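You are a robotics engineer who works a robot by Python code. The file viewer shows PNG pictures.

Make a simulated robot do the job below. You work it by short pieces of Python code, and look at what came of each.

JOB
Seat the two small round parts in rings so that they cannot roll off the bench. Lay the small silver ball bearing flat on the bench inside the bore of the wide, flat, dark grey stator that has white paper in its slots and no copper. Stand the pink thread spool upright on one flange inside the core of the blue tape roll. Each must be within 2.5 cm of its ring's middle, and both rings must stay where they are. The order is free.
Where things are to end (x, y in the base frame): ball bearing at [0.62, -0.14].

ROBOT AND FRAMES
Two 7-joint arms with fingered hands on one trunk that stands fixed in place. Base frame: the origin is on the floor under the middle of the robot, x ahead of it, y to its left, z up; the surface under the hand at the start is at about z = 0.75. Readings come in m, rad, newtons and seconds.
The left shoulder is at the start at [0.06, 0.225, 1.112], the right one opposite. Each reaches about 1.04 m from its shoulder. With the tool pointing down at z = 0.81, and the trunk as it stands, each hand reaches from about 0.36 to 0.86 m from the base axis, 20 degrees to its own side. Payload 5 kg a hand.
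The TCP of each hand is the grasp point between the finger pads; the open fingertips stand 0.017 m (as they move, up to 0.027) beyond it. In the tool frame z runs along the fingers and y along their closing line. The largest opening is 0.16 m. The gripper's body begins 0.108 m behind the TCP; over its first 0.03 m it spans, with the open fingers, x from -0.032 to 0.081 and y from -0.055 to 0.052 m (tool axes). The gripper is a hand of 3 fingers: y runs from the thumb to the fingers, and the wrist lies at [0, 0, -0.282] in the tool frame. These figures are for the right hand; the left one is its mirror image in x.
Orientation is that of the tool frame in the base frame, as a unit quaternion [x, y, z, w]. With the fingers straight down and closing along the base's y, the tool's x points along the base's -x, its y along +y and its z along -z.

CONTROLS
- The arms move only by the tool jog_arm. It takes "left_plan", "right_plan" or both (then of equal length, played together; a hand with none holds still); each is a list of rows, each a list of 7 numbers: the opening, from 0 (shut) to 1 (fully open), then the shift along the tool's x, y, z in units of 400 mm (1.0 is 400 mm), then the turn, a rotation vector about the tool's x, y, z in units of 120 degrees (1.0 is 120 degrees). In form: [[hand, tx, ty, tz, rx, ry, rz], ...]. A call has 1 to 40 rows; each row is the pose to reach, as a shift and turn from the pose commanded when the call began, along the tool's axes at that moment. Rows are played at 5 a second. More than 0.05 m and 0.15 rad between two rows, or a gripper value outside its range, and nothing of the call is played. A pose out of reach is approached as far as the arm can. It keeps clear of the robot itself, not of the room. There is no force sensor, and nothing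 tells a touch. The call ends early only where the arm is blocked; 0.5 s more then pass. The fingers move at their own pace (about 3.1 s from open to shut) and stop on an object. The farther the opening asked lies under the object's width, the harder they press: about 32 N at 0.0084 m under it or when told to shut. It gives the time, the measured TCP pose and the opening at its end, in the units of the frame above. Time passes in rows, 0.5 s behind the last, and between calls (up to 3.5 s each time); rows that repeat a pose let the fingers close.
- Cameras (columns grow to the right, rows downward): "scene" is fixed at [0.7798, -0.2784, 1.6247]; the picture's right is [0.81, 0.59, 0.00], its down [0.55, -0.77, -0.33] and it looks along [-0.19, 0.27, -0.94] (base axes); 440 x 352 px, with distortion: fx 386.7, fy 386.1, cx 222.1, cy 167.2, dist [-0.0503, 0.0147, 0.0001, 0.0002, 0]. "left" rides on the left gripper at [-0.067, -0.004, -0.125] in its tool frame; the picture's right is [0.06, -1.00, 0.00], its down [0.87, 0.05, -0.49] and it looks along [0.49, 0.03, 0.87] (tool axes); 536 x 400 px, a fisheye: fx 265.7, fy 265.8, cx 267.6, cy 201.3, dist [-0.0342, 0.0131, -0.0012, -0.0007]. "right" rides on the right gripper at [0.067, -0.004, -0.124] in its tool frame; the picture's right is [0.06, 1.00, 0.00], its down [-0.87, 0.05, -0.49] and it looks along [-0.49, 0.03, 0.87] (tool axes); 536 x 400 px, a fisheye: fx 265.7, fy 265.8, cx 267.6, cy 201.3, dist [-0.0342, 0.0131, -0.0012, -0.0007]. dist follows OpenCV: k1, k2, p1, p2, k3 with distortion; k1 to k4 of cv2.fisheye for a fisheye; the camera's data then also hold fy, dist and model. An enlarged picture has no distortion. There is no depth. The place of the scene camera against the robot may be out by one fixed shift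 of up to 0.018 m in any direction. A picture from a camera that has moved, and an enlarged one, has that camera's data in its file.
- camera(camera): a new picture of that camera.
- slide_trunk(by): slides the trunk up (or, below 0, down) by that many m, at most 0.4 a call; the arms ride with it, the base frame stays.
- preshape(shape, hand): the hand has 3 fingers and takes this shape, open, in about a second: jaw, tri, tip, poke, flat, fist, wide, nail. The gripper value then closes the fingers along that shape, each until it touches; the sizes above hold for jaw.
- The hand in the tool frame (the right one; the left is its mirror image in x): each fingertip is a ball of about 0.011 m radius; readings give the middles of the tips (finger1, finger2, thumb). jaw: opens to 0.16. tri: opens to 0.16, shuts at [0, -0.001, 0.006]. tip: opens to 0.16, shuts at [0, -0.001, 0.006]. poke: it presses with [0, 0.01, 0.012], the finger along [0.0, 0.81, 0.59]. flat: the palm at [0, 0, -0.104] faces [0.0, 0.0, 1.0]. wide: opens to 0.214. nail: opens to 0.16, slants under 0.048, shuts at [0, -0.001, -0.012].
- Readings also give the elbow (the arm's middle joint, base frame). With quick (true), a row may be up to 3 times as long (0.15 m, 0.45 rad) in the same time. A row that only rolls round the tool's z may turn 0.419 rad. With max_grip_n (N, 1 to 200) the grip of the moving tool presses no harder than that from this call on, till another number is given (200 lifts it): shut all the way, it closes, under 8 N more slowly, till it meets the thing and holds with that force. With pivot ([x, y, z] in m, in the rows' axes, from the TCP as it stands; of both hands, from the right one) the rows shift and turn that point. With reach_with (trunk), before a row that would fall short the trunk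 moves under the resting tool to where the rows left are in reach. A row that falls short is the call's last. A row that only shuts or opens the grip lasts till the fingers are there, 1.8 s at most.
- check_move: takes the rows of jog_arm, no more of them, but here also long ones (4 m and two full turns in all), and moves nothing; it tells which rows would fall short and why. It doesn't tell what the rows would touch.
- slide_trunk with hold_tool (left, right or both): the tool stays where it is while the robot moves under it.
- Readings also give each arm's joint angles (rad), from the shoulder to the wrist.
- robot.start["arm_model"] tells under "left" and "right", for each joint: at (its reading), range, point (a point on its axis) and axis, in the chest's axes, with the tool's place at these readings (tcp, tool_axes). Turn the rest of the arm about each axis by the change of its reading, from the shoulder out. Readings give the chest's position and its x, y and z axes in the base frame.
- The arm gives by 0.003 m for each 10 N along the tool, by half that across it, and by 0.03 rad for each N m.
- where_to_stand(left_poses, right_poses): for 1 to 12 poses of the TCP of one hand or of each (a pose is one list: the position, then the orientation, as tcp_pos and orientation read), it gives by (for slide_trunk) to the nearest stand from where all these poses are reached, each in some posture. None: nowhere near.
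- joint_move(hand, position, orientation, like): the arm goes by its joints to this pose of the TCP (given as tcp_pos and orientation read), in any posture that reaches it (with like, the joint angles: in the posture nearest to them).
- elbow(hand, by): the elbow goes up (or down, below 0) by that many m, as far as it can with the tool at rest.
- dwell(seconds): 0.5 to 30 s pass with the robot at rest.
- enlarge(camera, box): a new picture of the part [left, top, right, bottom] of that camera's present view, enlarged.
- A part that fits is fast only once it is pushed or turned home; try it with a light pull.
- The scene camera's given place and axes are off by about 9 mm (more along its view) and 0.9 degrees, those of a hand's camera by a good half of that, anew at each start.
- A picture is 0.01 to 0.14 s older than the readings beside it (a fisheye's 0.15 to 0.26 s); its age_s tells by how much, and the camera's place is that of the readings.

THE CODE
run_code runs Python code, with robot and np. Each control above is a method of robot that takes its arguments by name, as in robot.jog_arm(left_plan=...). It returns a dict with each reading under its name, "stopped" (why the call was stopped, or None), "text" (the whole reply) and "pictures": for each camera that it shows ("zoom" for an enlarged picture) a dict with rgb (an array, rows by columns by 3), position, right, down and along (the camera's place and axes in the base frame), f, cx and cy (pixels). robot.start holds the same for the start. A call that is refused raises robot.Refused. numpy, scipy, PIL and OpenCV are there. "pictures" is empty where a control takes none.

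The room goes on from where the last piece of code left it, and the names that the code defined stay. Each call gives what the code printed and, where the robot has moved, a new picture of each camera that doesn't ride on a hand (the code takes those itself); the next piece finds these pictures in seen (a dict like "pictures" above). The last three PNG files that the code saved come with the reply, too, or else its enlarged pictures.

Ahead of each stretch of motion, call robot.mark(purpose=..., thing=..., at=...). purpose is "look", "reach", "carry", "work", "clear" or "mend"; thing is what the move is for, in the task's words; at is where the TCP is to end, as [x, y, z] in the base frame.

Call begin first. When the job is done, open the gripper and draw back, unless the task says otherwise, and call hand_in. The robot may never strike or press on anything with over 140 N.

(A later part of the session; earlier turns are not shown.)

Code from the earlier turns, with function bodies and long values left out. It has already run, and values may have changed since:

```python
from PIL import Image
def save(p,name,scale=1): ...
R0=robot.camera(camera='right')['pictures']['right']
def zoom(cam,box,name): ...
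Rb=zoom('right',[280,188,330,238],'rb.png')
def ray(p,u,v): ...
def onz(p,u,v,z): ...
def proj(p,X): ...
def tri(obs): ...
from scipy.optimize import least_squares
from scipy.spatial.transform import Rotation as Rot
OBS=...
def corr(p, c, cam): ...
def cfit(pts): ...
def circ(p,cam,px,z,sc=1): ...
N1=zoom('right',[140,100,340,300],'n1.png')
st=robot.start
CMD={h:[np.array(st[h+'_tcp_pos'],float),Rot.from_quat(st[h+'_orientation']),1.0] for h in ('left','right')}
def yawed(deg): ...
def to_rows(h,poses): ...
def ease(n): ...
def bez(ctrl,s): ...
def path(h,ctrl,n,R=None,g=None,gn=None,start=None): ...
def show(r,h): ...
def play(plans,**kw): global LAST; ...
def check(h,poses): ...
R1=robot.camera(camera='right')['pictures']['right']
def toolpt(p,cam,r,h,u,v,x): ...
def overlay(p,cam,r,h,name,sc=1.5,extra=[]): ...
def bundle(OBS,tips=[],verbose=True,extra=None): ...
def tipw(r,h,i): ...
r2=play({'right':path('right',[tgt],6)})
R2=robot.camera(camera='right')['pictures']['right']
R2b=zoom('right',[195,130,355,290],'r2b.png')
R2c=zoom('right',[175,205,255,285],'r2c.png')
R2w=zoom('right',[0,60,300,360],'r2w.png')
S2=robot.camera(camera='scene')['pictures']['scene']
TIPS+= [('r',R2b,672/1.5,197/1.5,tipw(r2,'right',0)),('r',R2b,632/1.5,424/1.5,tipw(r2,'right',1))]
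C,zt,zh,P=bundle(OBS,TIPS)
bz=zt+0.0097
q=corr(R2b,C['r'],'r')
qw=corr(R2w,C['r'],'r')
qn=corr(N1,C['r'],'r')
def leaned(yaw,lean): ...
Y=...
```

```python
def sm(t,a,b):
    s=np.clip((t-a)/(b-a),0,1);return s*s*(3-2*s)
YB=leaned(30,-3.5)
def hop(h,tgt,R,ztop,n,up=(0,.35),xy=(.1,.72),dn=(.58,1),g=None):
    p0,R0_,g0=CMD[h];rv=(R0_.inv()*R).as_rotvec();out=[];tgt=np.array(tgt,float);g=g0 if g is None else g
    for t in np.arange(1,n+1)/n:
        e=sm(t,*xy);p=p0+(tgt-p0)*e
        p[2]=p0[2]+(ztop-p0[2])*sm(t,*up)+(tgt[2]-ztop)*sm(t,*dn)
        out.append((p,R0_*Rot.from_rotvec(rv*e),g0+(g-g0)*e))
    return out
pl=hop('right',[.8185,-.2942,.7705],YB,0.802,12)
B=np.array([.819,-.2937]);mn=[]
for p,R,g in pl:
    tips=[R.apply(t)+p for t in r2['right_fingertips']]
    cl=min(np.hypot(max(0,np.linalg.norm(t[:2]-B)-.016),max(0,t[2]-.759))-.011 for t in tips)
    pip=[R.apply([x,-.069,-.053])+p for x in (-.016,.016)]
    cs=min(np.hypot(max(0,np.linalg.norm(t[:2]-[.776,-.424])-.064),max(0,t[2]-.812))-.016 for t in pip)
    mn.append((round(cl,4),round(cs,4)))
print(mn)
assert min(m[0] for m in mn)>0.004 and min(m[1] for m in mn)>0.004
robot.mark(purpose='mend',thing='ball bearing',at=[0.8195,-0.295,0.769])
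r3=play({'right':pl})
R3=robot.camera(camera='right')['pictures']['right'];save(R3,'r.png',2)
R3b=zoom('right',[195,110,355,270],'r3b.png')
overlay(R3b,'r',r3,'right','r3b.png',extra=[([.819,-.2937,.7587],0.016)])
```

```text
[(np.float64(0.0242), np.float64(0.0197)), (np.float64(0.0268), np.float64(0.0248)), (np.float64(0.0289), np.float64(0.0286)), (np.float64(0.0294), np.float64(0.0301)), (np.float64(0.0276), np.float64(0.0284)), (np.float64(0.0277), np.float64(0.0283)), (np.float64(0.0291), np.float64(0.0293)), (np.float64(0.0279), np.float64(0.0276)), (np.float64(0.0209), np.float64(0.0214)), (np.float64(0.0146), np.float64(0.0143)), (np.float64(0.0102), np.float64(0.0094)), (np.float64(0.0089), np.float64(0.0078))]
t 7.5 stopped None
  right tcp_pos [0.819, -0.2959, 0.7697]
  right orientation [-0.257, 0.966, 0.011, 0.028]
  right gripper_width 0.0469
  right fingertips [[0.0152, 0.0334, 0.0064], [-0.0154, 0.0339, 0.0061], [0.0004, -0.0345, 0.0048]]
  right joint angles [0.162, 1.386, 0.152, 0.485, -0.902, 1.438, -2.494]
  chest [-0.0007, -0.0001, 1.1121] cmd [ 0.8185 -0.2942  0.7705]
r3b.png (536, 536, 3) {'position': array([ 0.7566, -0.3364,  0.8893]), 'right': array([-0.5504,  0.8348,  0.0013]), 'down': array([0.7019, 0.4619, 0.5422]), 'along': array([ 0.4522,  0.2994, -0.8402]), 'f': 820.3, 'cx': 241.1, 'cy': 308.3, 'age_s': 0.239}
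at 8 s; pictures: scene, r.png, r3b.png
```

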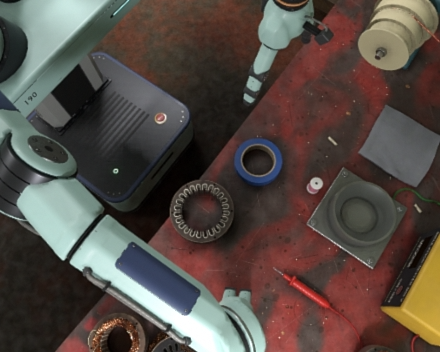

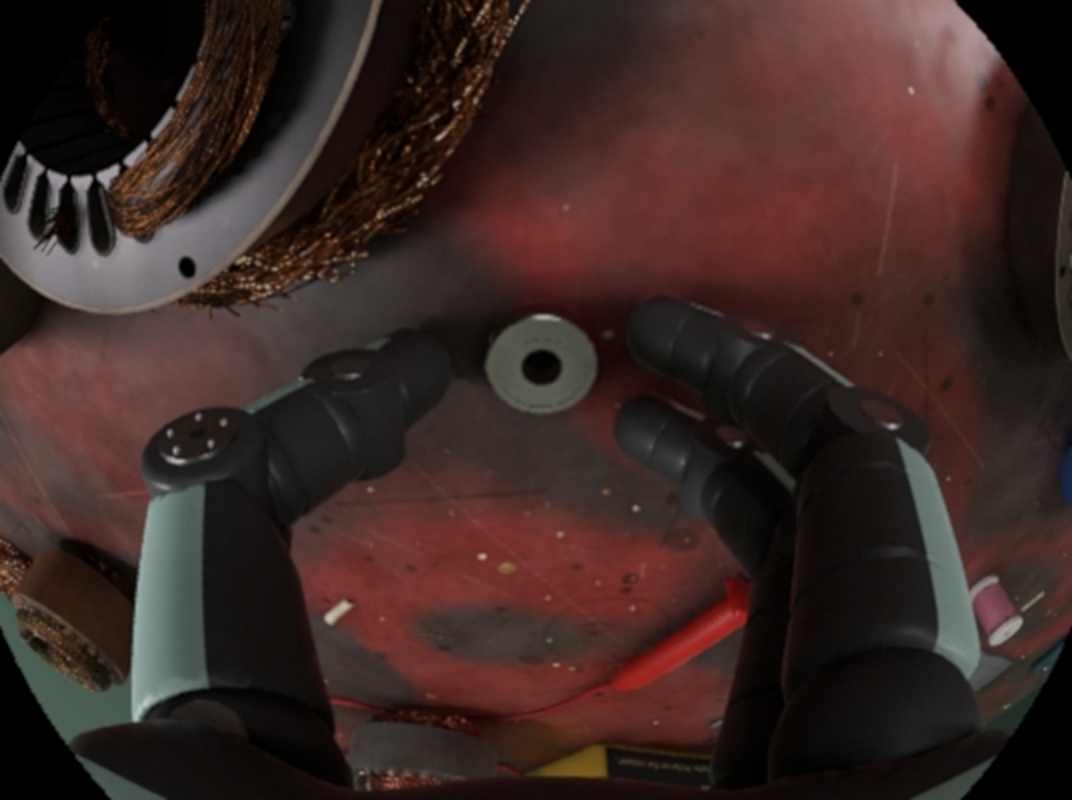

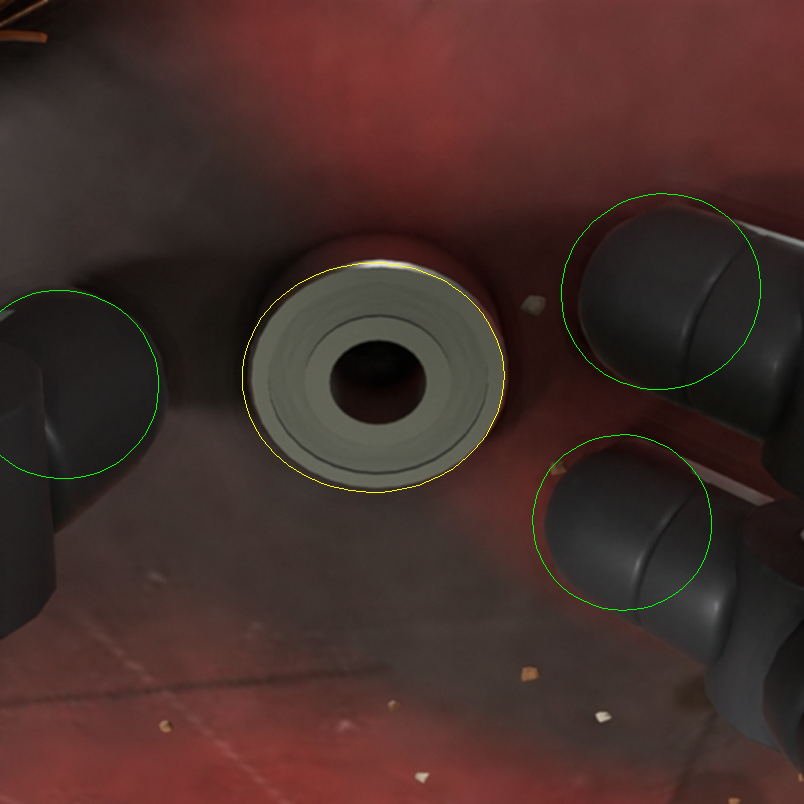

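```python
R3c=zoom('right',[235,148,305,218],'r3c.png')
OBS['t1'].append(('r',R3b,534/1.5,304/1.5));OBS['t11'].append(('r',R3b,603/1.5,717/1.5));OBS['t12'].append(('r',R3b,529/1.5,674/1.5))
OBS['bear2']=[('r',R2c,286.5,272),('r',R3b,378/1.5,381.5/1.5)]
OBS['t10'].append(('r',R3,911/2,91/2))
C,zt,zh,P=bundle(OBS,TIPS)
for z in (.756,.757,.758,.759,.760):
    print(z,circ(R3b,'r',[(330,382),(378,340),(427,382),(378,424)],z,1.5),circ(R3b,'r',[(250,378),(378,264),(505,378),(378,488)],z,1.5))
print([tipw(r3,'right',i).round(4) for i in range(3)])
```

```text
r3c.png (536, 536, 3) {'position': array([ 0.7566, -0.3364,  0.8893]), 'right': array([-0.5504,  0.8348,  0.0013]), 'down': array([0.7019, 0.4619, 0.5422]), 'along': array([ 0.4522,  0.2994, -0.8402]), 'f': 1992.1, 'cx': 249.3, 'cy': 408.6, 'age_s': 0.239}
cost 16.19199679285665 n 198 max 1.2758056955403394 zt 0.7492391994662604 zh 0.777515183510509
s [-0.0012 -0.0118 -0.0042  0.0039 -0.0039  0.0074]
l [-0.0027 -0.0008  0.0038 -0.0045  0.0047 -0.0066]
r [ 0.0004  0.0023 -0.0004 -0.0002 -0.0051  0.0051]
bear [ 0.7707 -0.2591  0.7589]
spool [0.7948 0.0588 0.7935]
bear2 [ 0.8183 -0.2937  0.7595]
stator (array([ 0.6172, -0.141 ]), np.float64(0.135), 0.0001)
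sd zt 0.0013823357614717628 sd pts [0.00091658 0.00085692 0.00146806]
0.756 (array([ 0.8197, -0.2924]), np.float64(0.0121), 3e-05) (array([ 0.8197, -0.2926]), np.float64(0.0319), 1e-05)
0.757 (array([ 0.8193, -0.2928]), np.float64(0.012), 3e-05) (array([ 0.8193, -0.2929]), np.float64(0.0317), 1e-05)
0.758 (array([ 0.8188, -0.2931]), np.float64(0.0119), 3e-05) (array([ 0.8188, -0.2932]), np.float64(0.0314), 1e-05)
0.759 (array([ 0.8184, -0.2934]), np.float64(0.0118), 3e-05) (array([ 0.8184, -0.2935]), np.float64(0.0312), 1e-05)
0.76 (array([ 0.8179, -0.2937]), np.float64(0.0117), 3e-05) (array([ 0.8179, -0.2939]), np.float64(0.031), 1e-05)
[array([ 0.7895, -0.2742,  0.7626]), array([ 0.8158, -0.2586,  0.7648]), array([ 0.836 , -0.3259,  0.7646])]
at 8 s; pictures: r3c.png
```

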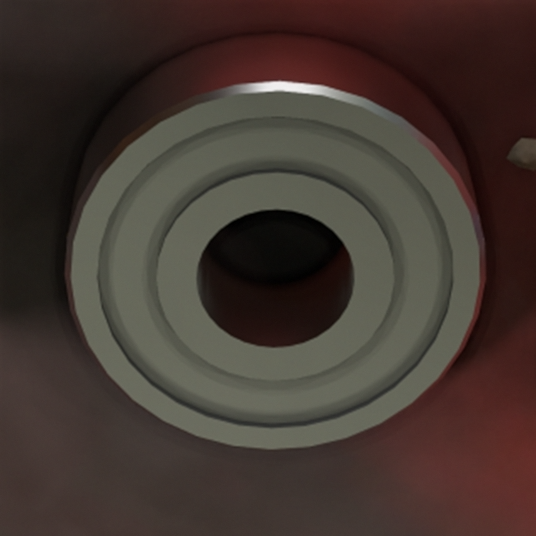

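```python
robot.mark(purpose='reach',thing='ball bearing',at=[0.819,-0.295,0.7667])
p=CMD['right'][0]+[0,0.0003,-0.003]
r4=play({'right':[(p,YB,0.24),(p,YB,0.0),(p,YB,0.0)]},max_grip_n=8)
R4b=zoom('right',[150,100,420,300],'r4b.png')
overlay(R4b,'r',r4,'right','r4b.png',sc=2)
print([tipw(r4,'right',i).round(4) for i in range(3)])
```

```text
t 9.6 stopped None
  right tcp_pos [0.8184, -0.294, 0.7689]
  right orientation [-0.256, 0.966, 0.01, 0.027]
  right gripper_width 0.0262
  right fingertips [[0.0152, 0.0232, 0.0046], [-0.0143, 0.0222, 0.0058], [-0.0005, -0.0218, 0.0035]]
  right joint angles [0.162, 1.389, 0.152, 0.482, -0.901, 1.44, -2.494]
  chest [-0.0009, -0.0, 1.1121] cmd [ 0.8185 -0.2939  0.7675]
r4b.png (536, 536, 3) {'position': array([ 0.7569, -0.3353,  0.8883]), 'right': array([-0.5493,  0.8356,  0.0026]), 'down': array([0.7036, 0.4609, 0.5409]), 'along': array([ 0.4508,  0.299 , -0.8411]), 'f': 444.3, 'cx': 225.3, 'cy': 270.8, 'age_s': 0.232}
[array([ 0.7939, -0.2812,  0.7636]), array([ 0.8201, -0.2675,  0.7641]), array([ 0.8298, -0.3126,  0.7653])]
at 10 s; pictures: scene, r4b.png
```

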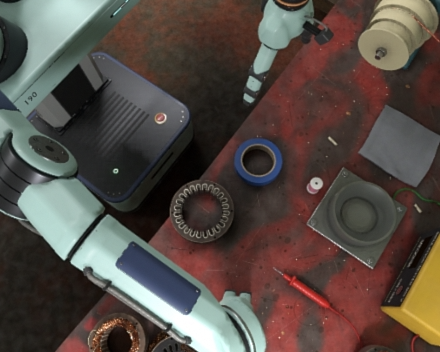

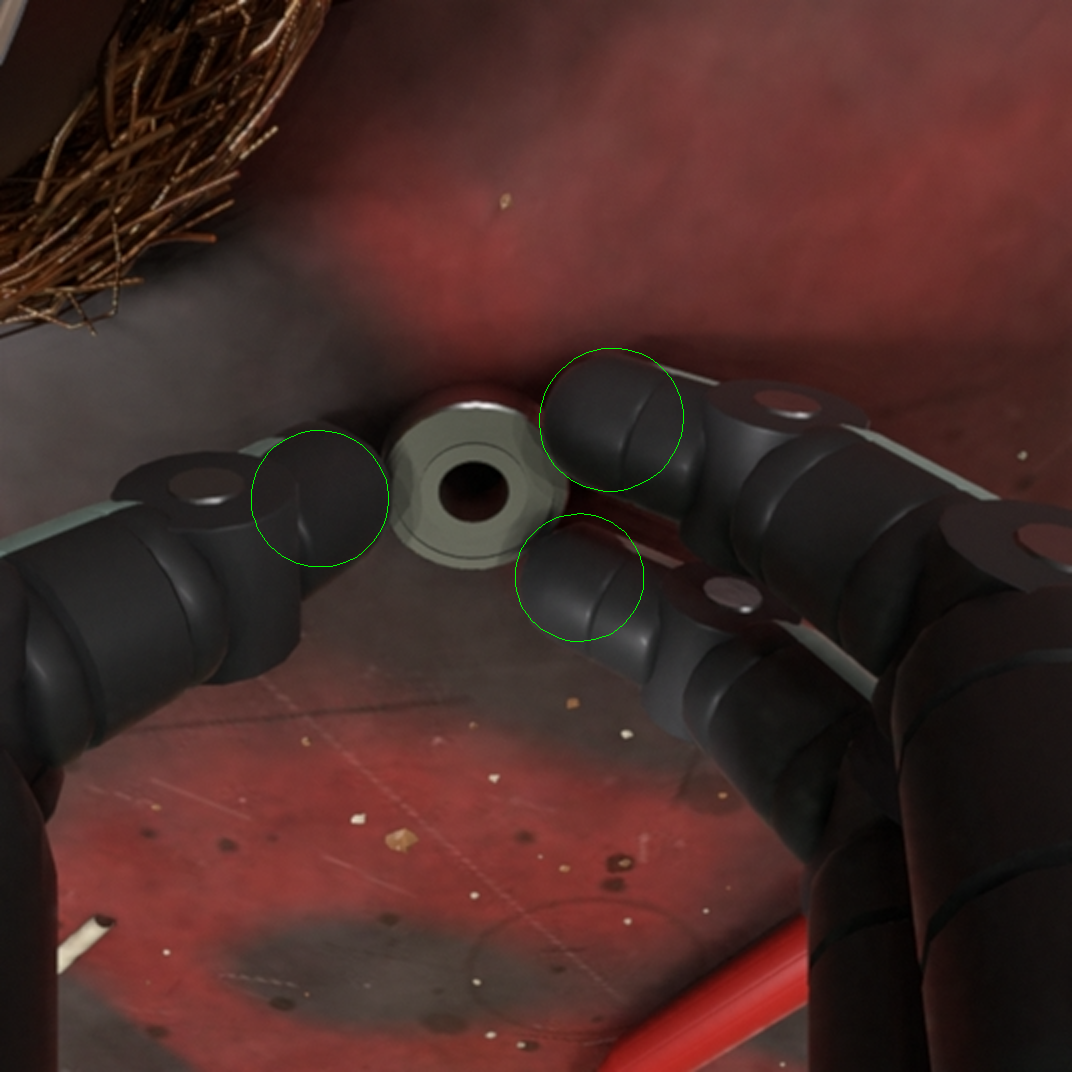

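```python
robot.mark(purpose='carry',thing='ball bearing',at=[0.617,-0.142,0.773])
p=CMD['right'][0].copy()
r5=play({'right':[(p+[0,0,.003],YB,0),(p+[0,0,.009],YB,0),(p+[0,0,.015],YB,0)]})
R5b=zoom('right',[150,100,420,300],'r5b.png')
overlay(R5b,'r',r5,'right','r5b.png',sc=2)
R5c=zoom('right',[235,148,305,218],'r5c.png')
print([tipw(r5,'right',i).round(4) for i in range(3)])
```

```text
t 10.7 stopped None
  right tcp_pos [0.8187, -0.2946, 0.7817]
  right orientation [-0.258, 0.966, 0.009, 0.028]
  right gripper_width 0.018
  right fingertips [[0.0148, 0.0184, 0.0054], [-0.015, 0.0189, 0.0056], [0.0003, -0.0198, 0.0039]]
  right joint angles [0.157, 1.36, 0.15, 0.508, -0.901, 1.443, -2.489]
  chest [-0.0006, -0.0001, 1.1121] cmd [ 0.8185 -0.2939  0.7825]
r5b.png (536, 536, 3) {'position': array([ 0.7565, -0.3351,  0.9015]), 'right': array([-5.501e-01,  8.352e-01, -1.000e-04]), 'down': array([0.7022, 0.4626, 0.5411]), 'along': array([ 0.452 ,  0.2976, -0.841 ]), 'f': 444.3, 'cx': 225.3, 'cy': 270.8, 'age_s': 0.244}
r5c.png (536, 536, 3) {'position': array([ 0.7565, -0.3351,  0.9015]), 'right': array([-5.501e-01,  8.351e-01,  1.000e-04]), 'down': array([0.7023, 0.4626, 0.541 ]), 'along': array([ 0.4518,  0.2978, -0.841 ]), 'f': 1992.1, 'cx': 249.3, 'cy': 408.6, 'age_s': 0.246}
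[array([ 0.797 , -0.2858,  0.7755]), array([ 0.8225, -0.2706,  0.777 ]), array([ 0.8285, -0.3118,  0.7777])]
at 11 s; pictures: scene, r5b.png, r5c.png
```

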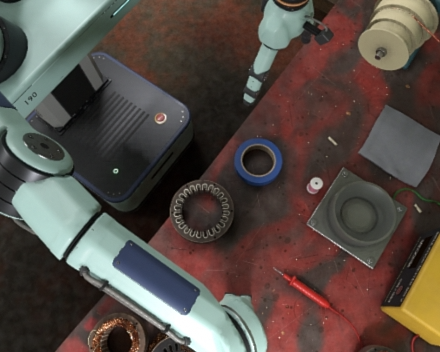

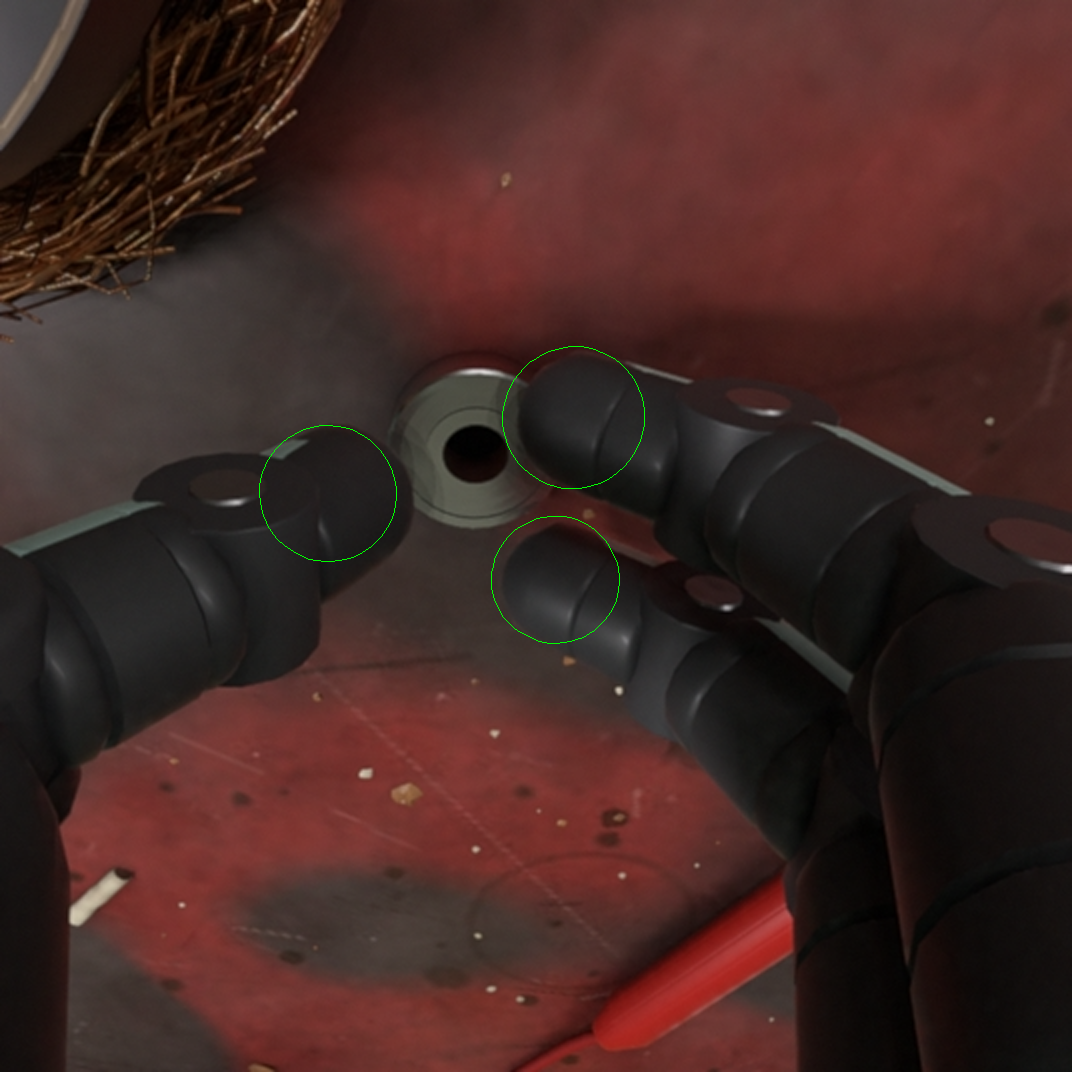

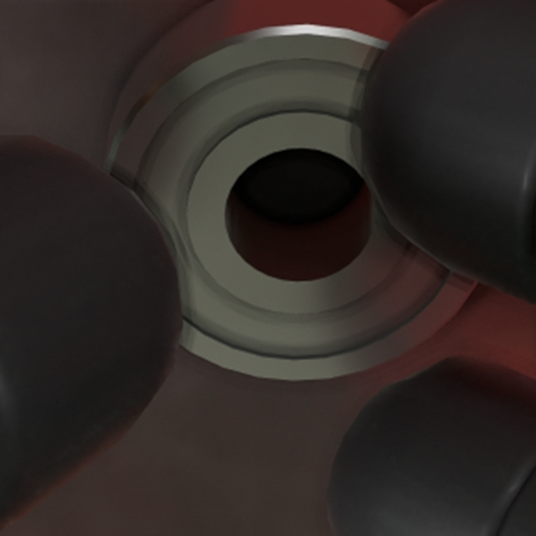

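```python
# hand-relative measurement: camera pose against bench specks
sp={'t11':[(R3b,603/1.5,717/1.5),(R4b,626.5/2,734/2),(R5b,619/2,690.5/2)],
    't12':[(R3b,529/1.5,674/1.5),(R4b,573/2,704/2),(R5b,569/2,661/2)],
    't13':[(R3b,422/1.5,777/1.5),(R4b,494/2,778/2),(R5b,494.5/2,733.5/2)],
    't14':[(R3b,166/1.5,726/1.5),(R4b,305.5/2,741.5/2),(R5b,317/2,696/2)],
    't15':[(R3,566/2,208/2),(R4b,505/2,201/2),(R5b,506/2,179/2)],
    't16':[(R4b,358/2,819/2),(R5b,365.5/2,773/2),(R3,482/2,556.5/2)],
    't2':[(R4b,1022.5/2,455/2),(R5b,990/2,421/2)]}
for k,v in sp.items():
    OBS.setdefault(k,[])
    for p_,u,w in v:
        if not any(o[1] is p_ for o in OBS[k]): OBS[k].append(('r',p_,u,w))
OBS['bear3']=[('r',R5b,475/2,453.5/2),('r',R4b,474/2,492/2)]
C,zt,zh,P=bundle(OBS,TIPS)
# camera height over the bench per view, by resection on the specks
def resect(p):
    obs=[(P[n],o) for n in OBS if n[0]=='t' for o in OBS[n] if o[0]=='r' and np.allclose(o[1]['position'],p['position'],atol=1e-4)]
    def res(c): return np.r_[np.concatenate([proj(corr(o[1],C['r']+c,'r'),X)[0]-o[2:] for X,o in obs]),c[:3]/.002,c[3:]/.003]
    s=least_squares(res,np.zeros(6),x_scale=.001);return s.x,len(obs)
for nm,p_,rr in (('r3',R3b,r3),('r4',R4b,r4),('r5',R5b,r5)):
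    c,n=resect(p_);q=corr(p_,C['r']+c,'r');print(nm,n,c.round(4),'cam',q['position'].round(4),'read',p_['position'],'tcp',rr['right_tcp_pos'])
for z in (.757,.758,.759,.76): print(z,circ(R5c,'r',[(224,214),(299,148),(300,281),(245,265)],z),circ(R3c,'r',[(196,278),(275,209),(354,278),(275,347)],z))
Rf=zoom('right',[200,130,360,260],'rf.png');overlay(Rf,'r',r5,'right','rf.png',sc=2)
```

```text
cost 21.8007666500635 n 254 max 1.3052762923460857 zt 0.7506138055417297 zh 0.7787269369986858
s [-0.0017 -0.0118 -0.0041  0.0044 -0.004   0.007 ]
l [-0.0023 -0.0001  0.0036 -0.0047  0.0054 -0.0066]
r [ 0.0002  0.0022 -0.0011 -0.0006 -0.0045  0.0049]
bear [ 0.7701 -0.259   0.7602]
spool [0.794  0.0585 0.7946]
bear2 [ 0.8177 -0.2935  0.7607]
bear3 [ 0.8177 -0.2909  0.7587]
stator (array([ 0.6167, -0.1412]), np.float64(0.1349), 0.0001)
sd zt 0.0012713694692735623 sd pts [0.00103277 0.00093859 0.00178222]
r3 8 [ 0.0003  0.0006 -0.0008  0.      0.0004  0.0001] cam [ 0.7573 -0.3353  0.8924] read [ 0.7566 -0.3364  0.8893] tcp [0.819, -0.2959, 0.7697]
r4 7 [-0.0001 -0.0007  0.0003  0.0005  0.0001  0.0004] cam [ 0.7575 -0.3348  0.8898] read [ 0.7569 -0.3353  0.8883] tcp [0.8184, -0.294, 0.7689]
r5 7 [-0.0009 -0.0001  0.0006  0.0001 -0.0004 -0.0003] cam [ 0.7581 -0.3348  0.9031] read [ 0.7565 -0.3351  0.9015] tcp [0.8187, -0.2946, 0.7817]
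0.757 (array([ 0.8187, -0.2899]), np.float64(0.0123), 9e-05) (array([ 0.8193, -0.293 ]), np.float64(0.0122), 1e-05)
0.758 (array([ 0.8183, -0.2902]), np.float64(0.0122), 9e-05) (array([ 0.8188, -0.2933]), np.float64(0.0121), 1e-05)
0.759 (array([ 0.8179, -0.2905]), np.float64(0.0121), 9e-05) (array([ 0.8184, -0.2936]), np.float64(0.012), 1e-05)
0.76 (array([ 0.8175, -0.2908]), np.float64(0.0121), 9e-05) (array([ 0.8179, -0.294 ]), np.float64(0.0119), 1e-05)
rf.png (536, 536, 3) {'position': array([ 0.7565, -0.3351,  0.9015]), 'right': array([-5.501e-01,  8.351e-01,  1.000e-04]), 'down': array([0.7023, 0.4626, 0.541 ]), 'along': array([ 0.4518,  0.2978, -0.841 ]), 'f': 833.8, 'cx': 223.3, 'cy': 290.2, 'age_s': 0.246}
at 11 s; pictures: rf.png
```

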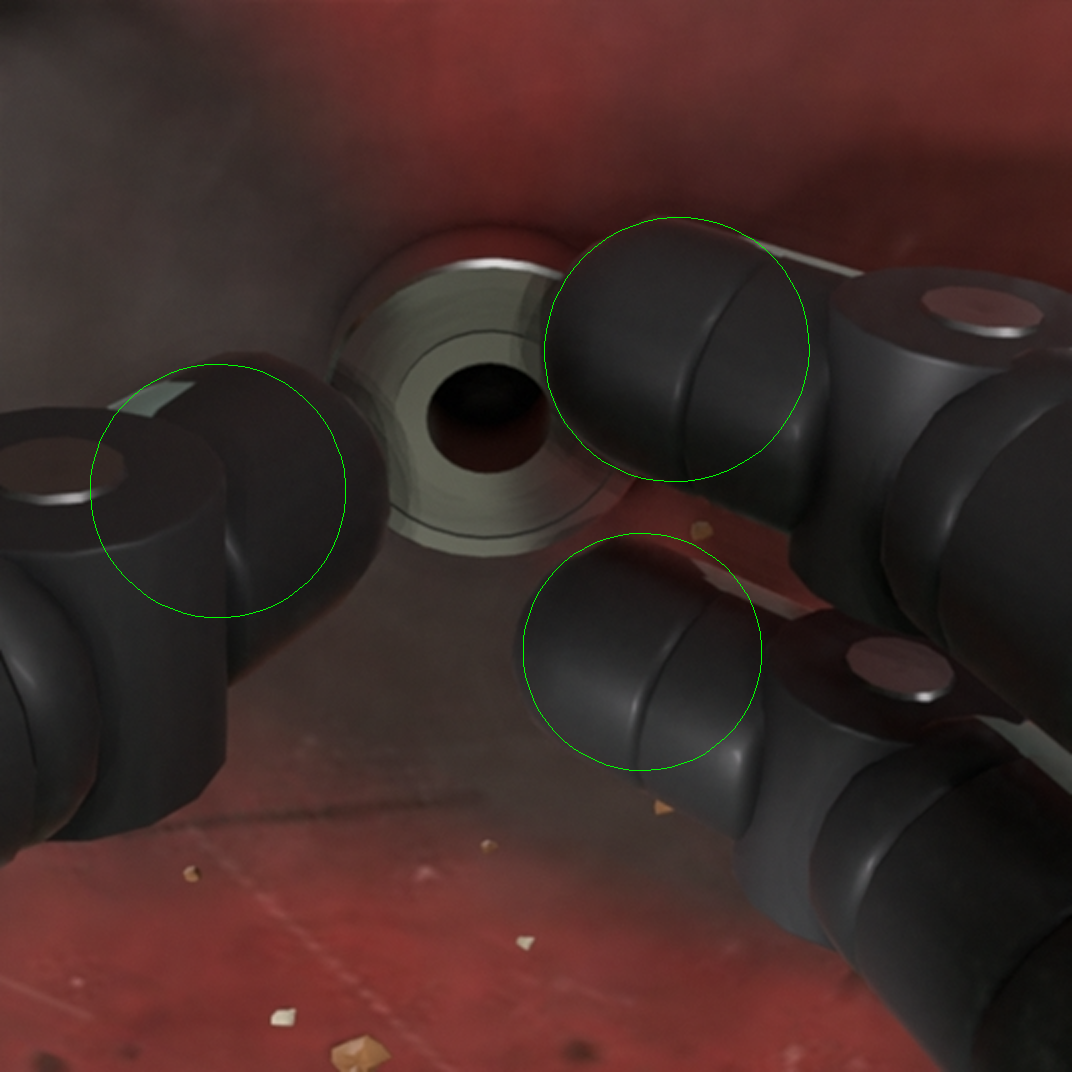

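```python
def crop(p,box,sc,name):
    im=Image.fromarray(p['rgb']).crop(box);im=im.resize((im.width*sc,im.height*sc),Image.BICUBIC)
    a=np.array(im).astype(float);a=(255*(a/255)**0.6).astype(np.uint8)
    Image.fromarray(a).save(name)
crop(R0,(90,150,160,210),12,'c1.png');crop(R0,(380,145,450,245),10,'c2.png')
a=np.array(Image.fromarray(R3b['rgb']).resize((1072,1072),Image.BICUBIC)).astype(float);Image.fromarray((255*(a/255)**0.55).astype(np.uint8)).save('c3.png')
```

```text
at 11 s; pictures: c1.png, c2.png, c3.png
```

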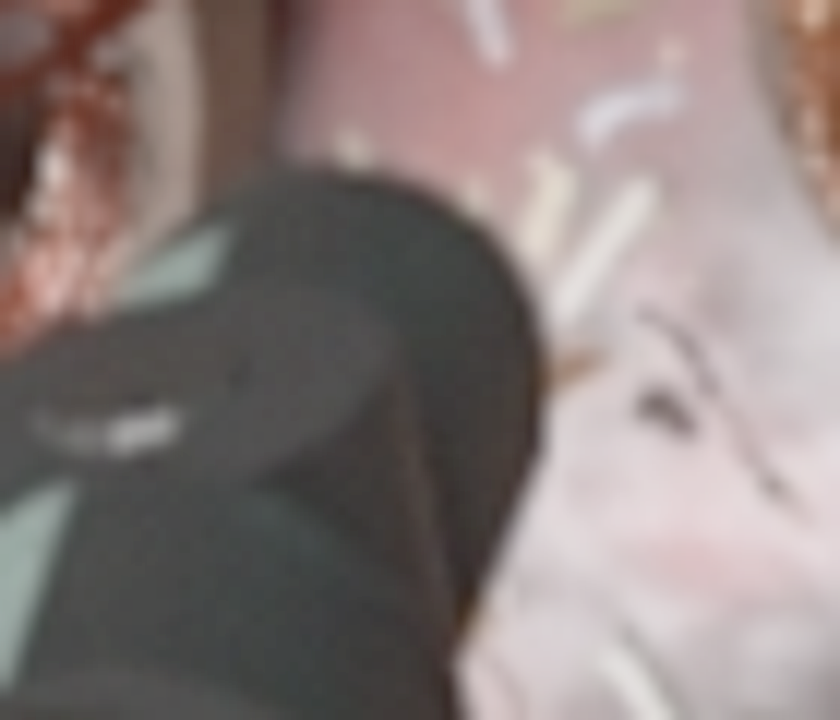

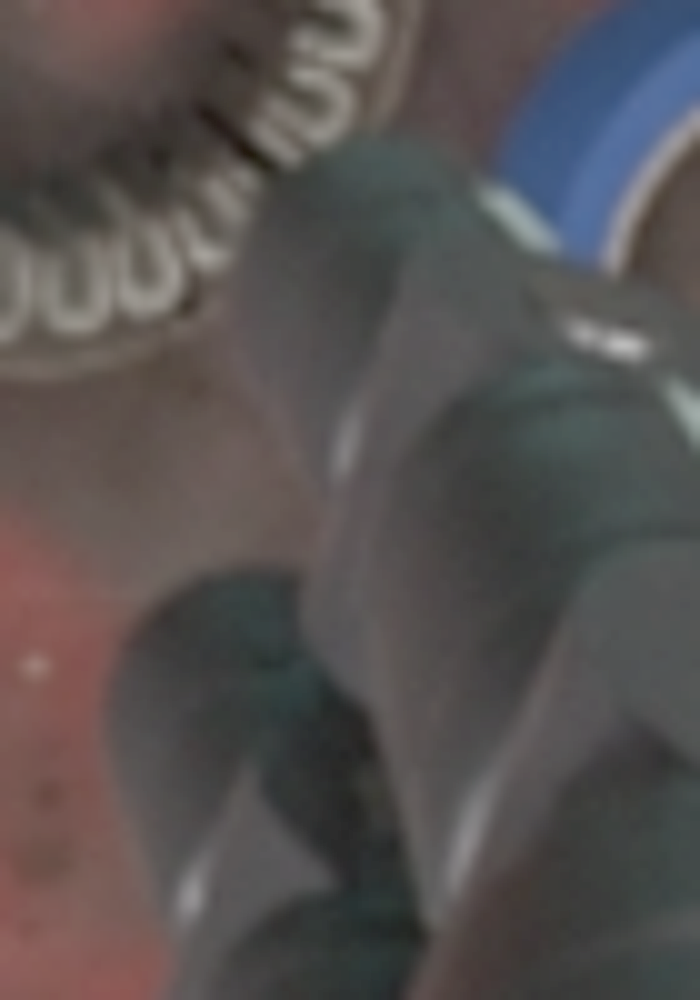

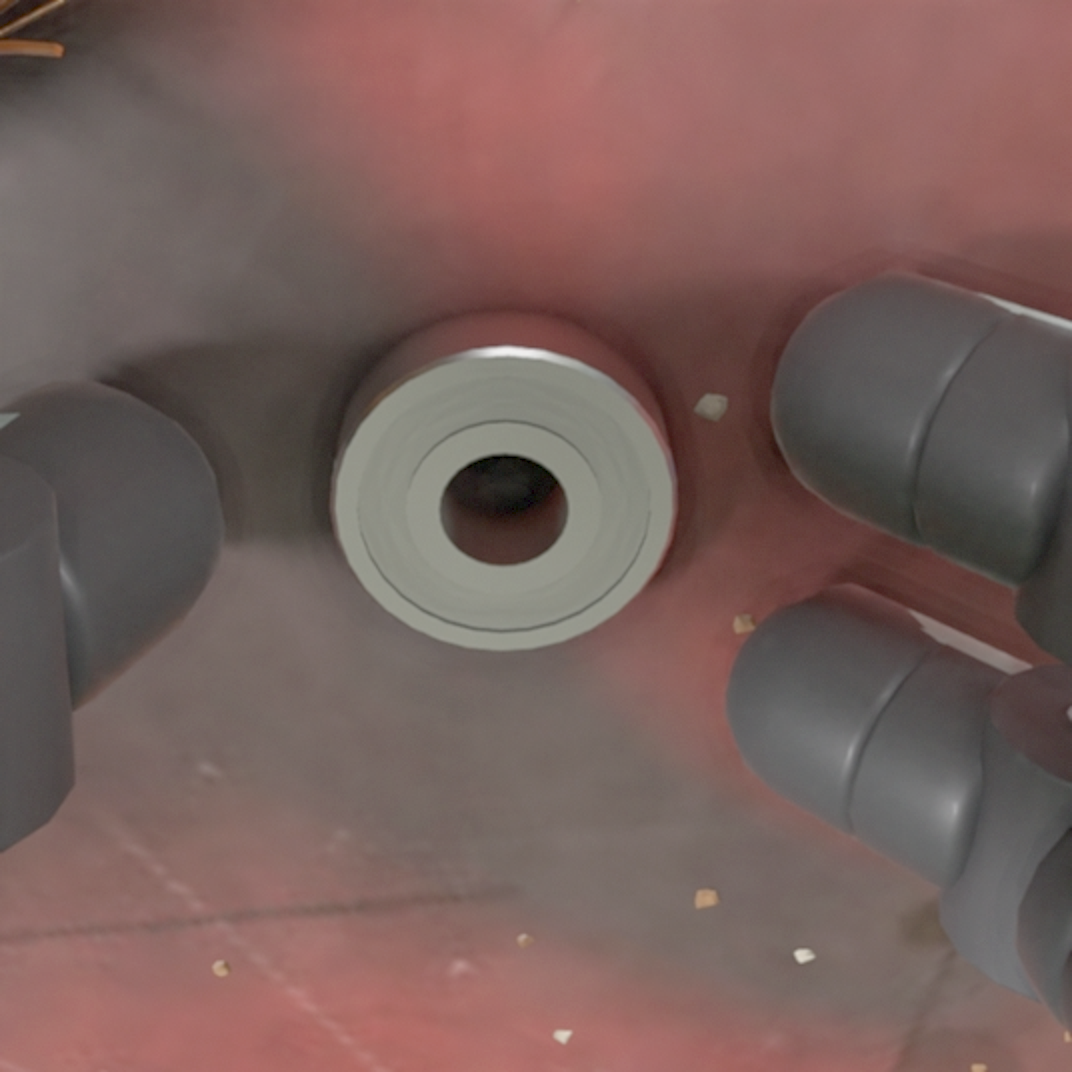

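```python
sil=[]
for u,v in [(330,170),(420,190),(500,250),(543,340),(545,420)]: sil.append((R0,st,'o',2,90+u/12-.5,150+v/12-.5))
for u,v in [(350,145),(280,175),(238,240),(228,290)]: sil.append((R0,st,'o',0,380+u/10-.5,145+v/10-.5))
for u,v in [(240,570),(170,595),(120,655),(105,710)]: sil.append((R0,st,'o',1,380+u/10-.5,145+v/10-.5))
for i,pts in ((2,[(90,381),(150,405),(200,450),(222,510),(212,570)]),(0,[(890,274),(830,297),(785,350),(772,405),(785,455),(820,497)]),(1,[(835,587),(780,610),(740,655),(727,705),(740,750),(770,783)])):
    for u,v in pts: sil.append((R3b,r3,'m',i,u/2-.5,v/2-.5))
def nomcam(p):
    q=dict(p);q['position']=np.array([.067,-.004,-.1245])
    q['right']=np.array([.0612,.9982,0]);q['down']=np.array([-.8703,.0532,-.4896]);q['along']=np.array([-.4886,.0304,.8719]);return q
def res(x):
    c=x[:6];rf,rt=x[6:8];T={'o':np.array([[.015,.0908,.006],[-.015,.0908,.006],[0,-.092,.005]]),'m':np.array([[.015,x[8],.006],[-.015,x[8],.006],[0,-x[9],.0047]])};r=[]
    for p_,rr,k,i,u,v in sil:
        o,d=ray(corr(nomcam(p_),c,'r'),u,v);w=T[k][i]-o
        r.append((np.linalg.norm(w-d*(w@d))-(rt if i==2 else rf))/.0004)
    return np.r_[r,c[:3]/.003,c[3:]/.0055,(rf-.0108)/.0005,(rt-.012)/.0005,(x[8]-.0334)/.0005,(x[9]-.0346)/.0005]
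s=least_squares(res,np.r_[np.zeros(6),.011,.012,.0334,.0346],x_scale=.001);print(s.x.round(4),s.cost,np.abs(s.fun).max())
cm=s.x[:6];print('mount',corr(nomcam(R3b),cm,'r')['position'].round(4),'bundle',corr(nomcam(R3b),C['r'],'r')['position'].round(4))
# bearing in the tool frame at r3 and r4 from its known size
def ring_in_tool(p,px,D,nrm,c):
    q=corr(nomcam(p),c,'r');rays=[ray(q,u,v) for u,v in px];nrm=np.array(nrm)
    def rs(X):
        out=[]
        for o,d in rays:
            w=o+d*((X-o)@nrm)/(d@nrm);out.append(np.linalg.norm(w-X)-D/2)
        return out
    return least_squares(rs,[0,0,.01],x_scale=.001).x.round(4)
nrm=YB.inv().apply([0,0,1])
for c in (cm,C['r']):
    print('r3 bore',ring_in_tool(R3c,[(196,278),(275,209),(354,278),(275,347)],.012,nrm,c),'outer',ring_in_tool(R3c,[(65,268),(278,81),(487,270),(275,450)],.0319,nrm,c))
    print('r4 bore',ring_in_tool(R4b,[(438/2,492/2),(474/2,461/2),(510/2,492/2),(474/2,523/2)],.012,nrm,c),'outer',ring_in_tool(R4b,[(475/2,401/2),(569/2,492/2),(474/2,570/2),(395/2,535/2),(405/2,432/2)],.0319,nrm,c))
```

```text
[-0.0004  0.0018  0.0007 -0.      0.0015  0.0038  0.0104  0.0119  0.0343
  0.0349] 5.654960749860218 1.8324806622840721
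mount [ 0.065  -0.0043 -0.1248] bundle [ 0.0657 -0.0037 -0.1265]
r3 bore [-0.0003  0.002   0.0121] outer [0.0001 0.002  0.0119]
r4 bore [-0.0004  0.0039  0.0091] outer [0.0002 0.0039 0.0086]
r3 bore [0.0002 0.0017 0.0104] outer [0.0006 0.0017 0.0101]
r4 bore [0.0001 0.0036 0.0073] outer [0.0007 0.0036 0.0068]
at 11 s; pictures: none, as the robot has not moved
```

```python
YB2=YB*Rot.from_euler('x',-0.7,degrees=True)
p0=CMD['right'][0].copy()
tg=np.array([.8185,-.2939,.7652])+YB.apply([0,.0014,0])
print('wrist dist',np.linalg.norm(tg+YB2.apply([0,0,-.282])-[.0593,-.225,1.112]))
g=0.23
pl=[(p0,YB,g)]+path('right',[[tg[0],tg[1],p0[2]-.004],tg],4,R=YB2,g=g,start=(p0,YB,g))+[(tg,YB2,g),(tg,YB2,0.0),(tg,YB2,0.0)]
txt=robot.check_move(right_plan=to_rows('right',pl))['text'];print(txt)
assert 'every row' in txt
robot.mark(purpose='mend',thing='ball bearing',at=[0.818,-0.293,0.766])
r6=play({'right':pl},max_grip_n=5)
R6b=zoom('right',[200,130,360,260],'r6b.png');save(R6b,'r6b.png',2)
```

```text
wrist dist 0.7523622643141283
every row is in reach
right fingertips at the last pose, as now bent (base frame): [[0.799, -0.289, 0.758], [0.825, -0.274, 0.76], [0.825, -0.304, 0.76]]
t 13.8 stopped None
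  right tcp_pos [0.8202, -0.2959, 0.7691]
  right orientation [-0.255, 0.966, 0.01, 0.027]
  right gripper_width 0.024
  right fingertips [[0.0152, 0.0241, 0.0055], [-0.0154, 0.0189, 0.0077], [0.0, -0.0247, 0.0047]]
  right joint angles [0.159, 1.401, 0.147, 0.454, -0.901, 1.459, -2.508]
  chest [-0.0012, -0.0, 1.1121] cmd [ 0.8178 -0.2927  0.7652]
r6b.png (536, 536, 3) {'position': array([ 0.7569, -0.3372,  0.8901]), 'right': array([-0.5466,  0.8374,  0.0012]), 'down': array([0.7047, 0.4592, 0.5409]), 'along': array([ 0.4525,  0.2965, -0.841 ]), 'f': 833.8, 'cx': 223.3, 'cy': 290.2, 'age_s': 0.225}
at 14 s; pictures: scene, r6b.png
```

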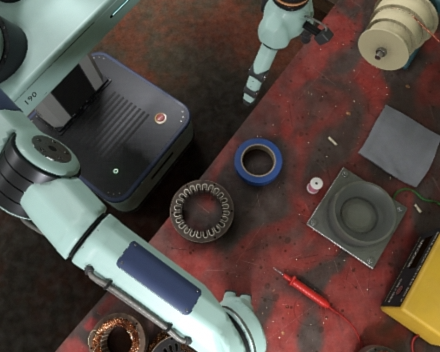

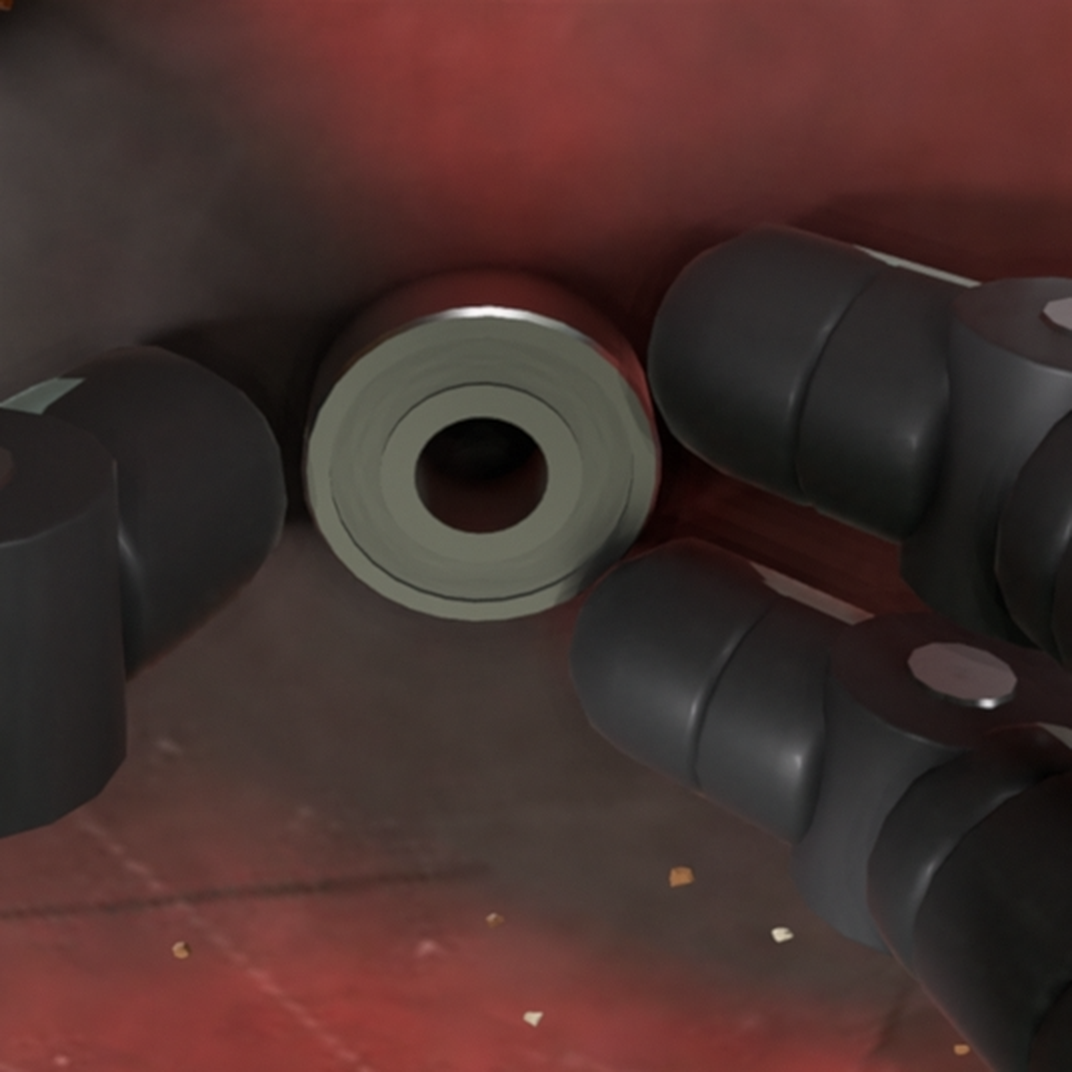

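```python
R6c=zoom('right',[200,130,360,260],'r6c.png')
a=np.array(Image.fromarray(R6c['rgb']).resize((1072,1072),Image.BICUBIC)).astype(float);Image.fromarray((255*(a/255)**0.55).astype(np.uint8)).save('r6c.png')
nrm=Rot.from_quat(r6['right_orientation']).inv().apply([0,0,1]);print(nrm)
for c in (cm,C['r']):
    print('r6 bore',ring_in_tool(R6b,[(415/2,476/2),(482/2,417/2),(549/2,476/2),(482/2,534/2)],.012,nrm,c),'outer',ring_in_tool(R6b,[(305/2,470/2),(484/2,307/2),(660/2,470/2),(482/2,620/2)],.0319,nrm,c))
print(robot.check_move(right_plan=[[0,0,0,0,0,0,0]])['text'])
```

```text
r6c.png (536, 536, 3) {'position': array([ 0.7569, -0.3372,  0.8901]), 'right': array([-0.5466,  0.8374,  0.0012]), 'down': array([0.7047, 0.4592, 0.5409]), 'along': array([ 0.4525,  0.2965, -0.841 ]), 'f': 833.8, 'cx': 223.3, 'cy': 290.2, 'age_s': 0.225}
[-0.05732075  0.0055555  -0.99834036]
r6 bore [0.0002 0.0032 0.0102] outer [0.0005 0.0032 0.0105]
r6 bore [0.0007 0.0029 0.0084] outer [0.001  0.0029 0.0088]
every row is in reach
right fingertips at the last pose, as now bent (base frame): [[0.793, -0.28, 0.758], [0.822, -0.269, 0.759], [0.831, -0.315, 0.759]]
at 14 s; pictures: scene, r6c.png
```

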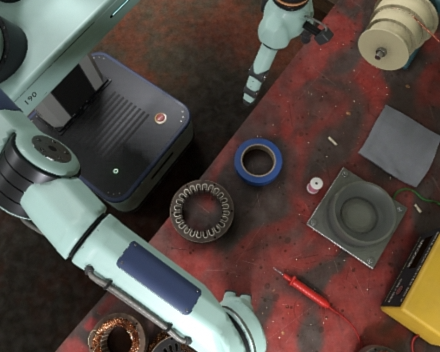

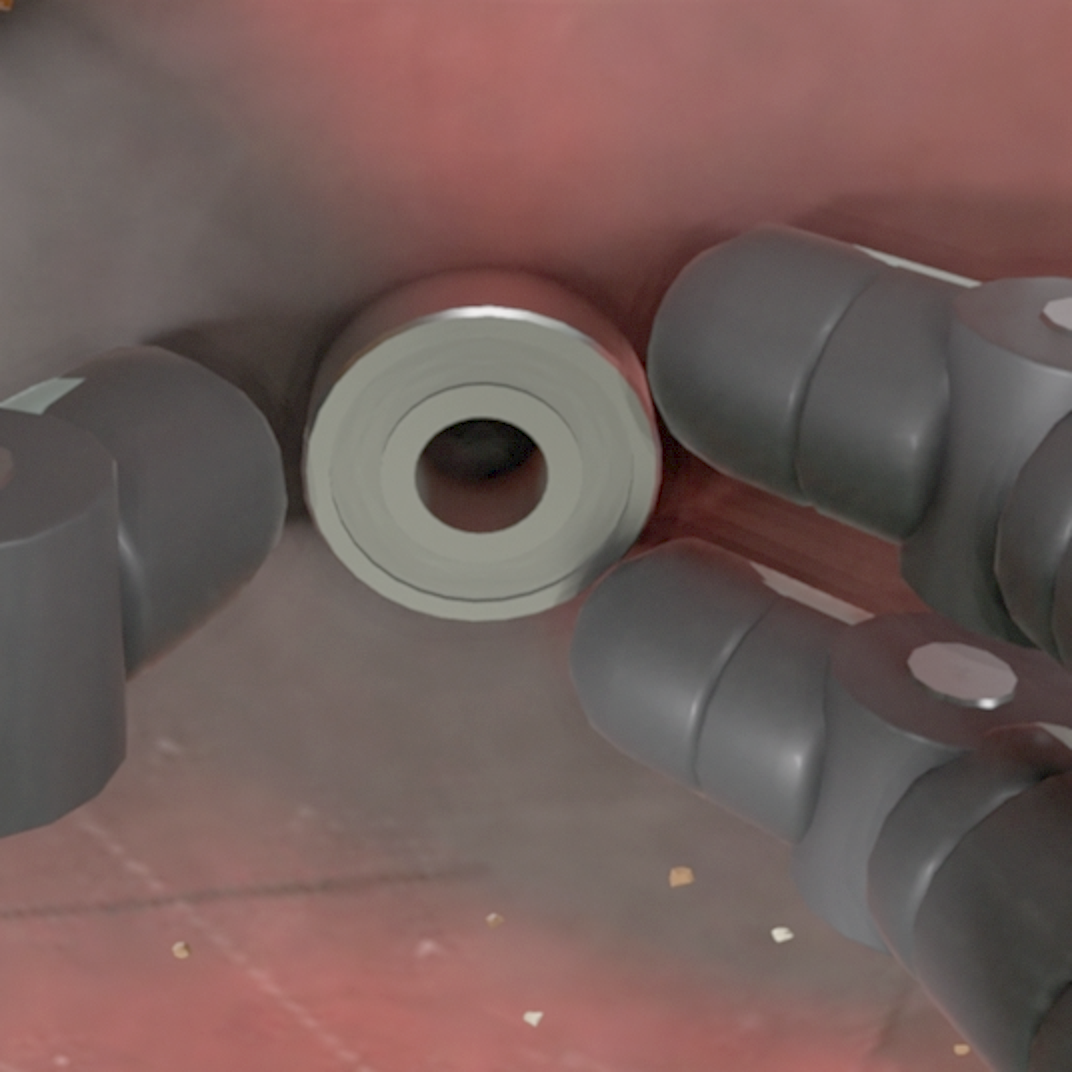

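```python
Lc=robot.camera(camera='left')['pictures']['left']
print(proj(corr(Lc,C['l'],'l'),[[.818,-.291,.76]]))
def gam(p,name,sc=2,g=.6):
    a=np.array(Image.fromarray(p['rgb']).resize((int(p['rgb'].shape[1]*sc),int(p['rgb'].shape[0]*sc)),Image.BICUBIC)).astype(float);Image.fromarray((255*(a/255)**g).astype(np.uint8)).save(name)
A1=zoom('left',[490,5,536,60],'a1.png');gam(A1,'a1.png')
A2=zoom('left',[395,150,465,215],'a2.png');gam(A2,'a2.png',g=.5)
A3=zoom('scene',[232,72,270,110],'a3.png');gam(A3,'a3.png',g=.5)
```

```text
[[516.52334268  13.28436277]]
a1.png (536, 536, 3) {'position': array([0.6604, 0.1473, 1.1013]), 'right': array([-6.150e-02, -9.981e-01, -4.000e-04]), 'down': array([-0.8705,  0.0535,  0.4892]), 'along': array([-0.4883,  0.0305, -0.8721]), 'f': 418.5, 'cx': -361.7, 'cy': 897.4, 'age_s': 0.183}
a2.png (536, 536, 3) {'position': array([0.6604, 0.1473, 1.1013]), 'right': array([-6.150e-02, -9.981e-01, -4.000e-04]), 'down': array([-0.8705,  0.0535,  0.4892]), 'along': array([-0.4883,  0.0305, -0.8721]), 'f': 1238.1, 'cx': -650.3, 'cy': 381.7, 'age_s': 0.183}
a3.png (351, 440, 3) {'position': array([ 0.7798, -0.2784,  1.6247]), 'right': array([0.8099, 0.5865, 0.    ]), 'down': array([ 0.5542, -0.7653, -0.3274]), 'along': array([-0.192 ,  0.2651, -0.9449]), 'f': 3538.3, 'cx': -45.4, 'cy': 875.5, 'age_s': 0.056}
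at 14 s; pictures: a1.png, a2.png, a3.png
```

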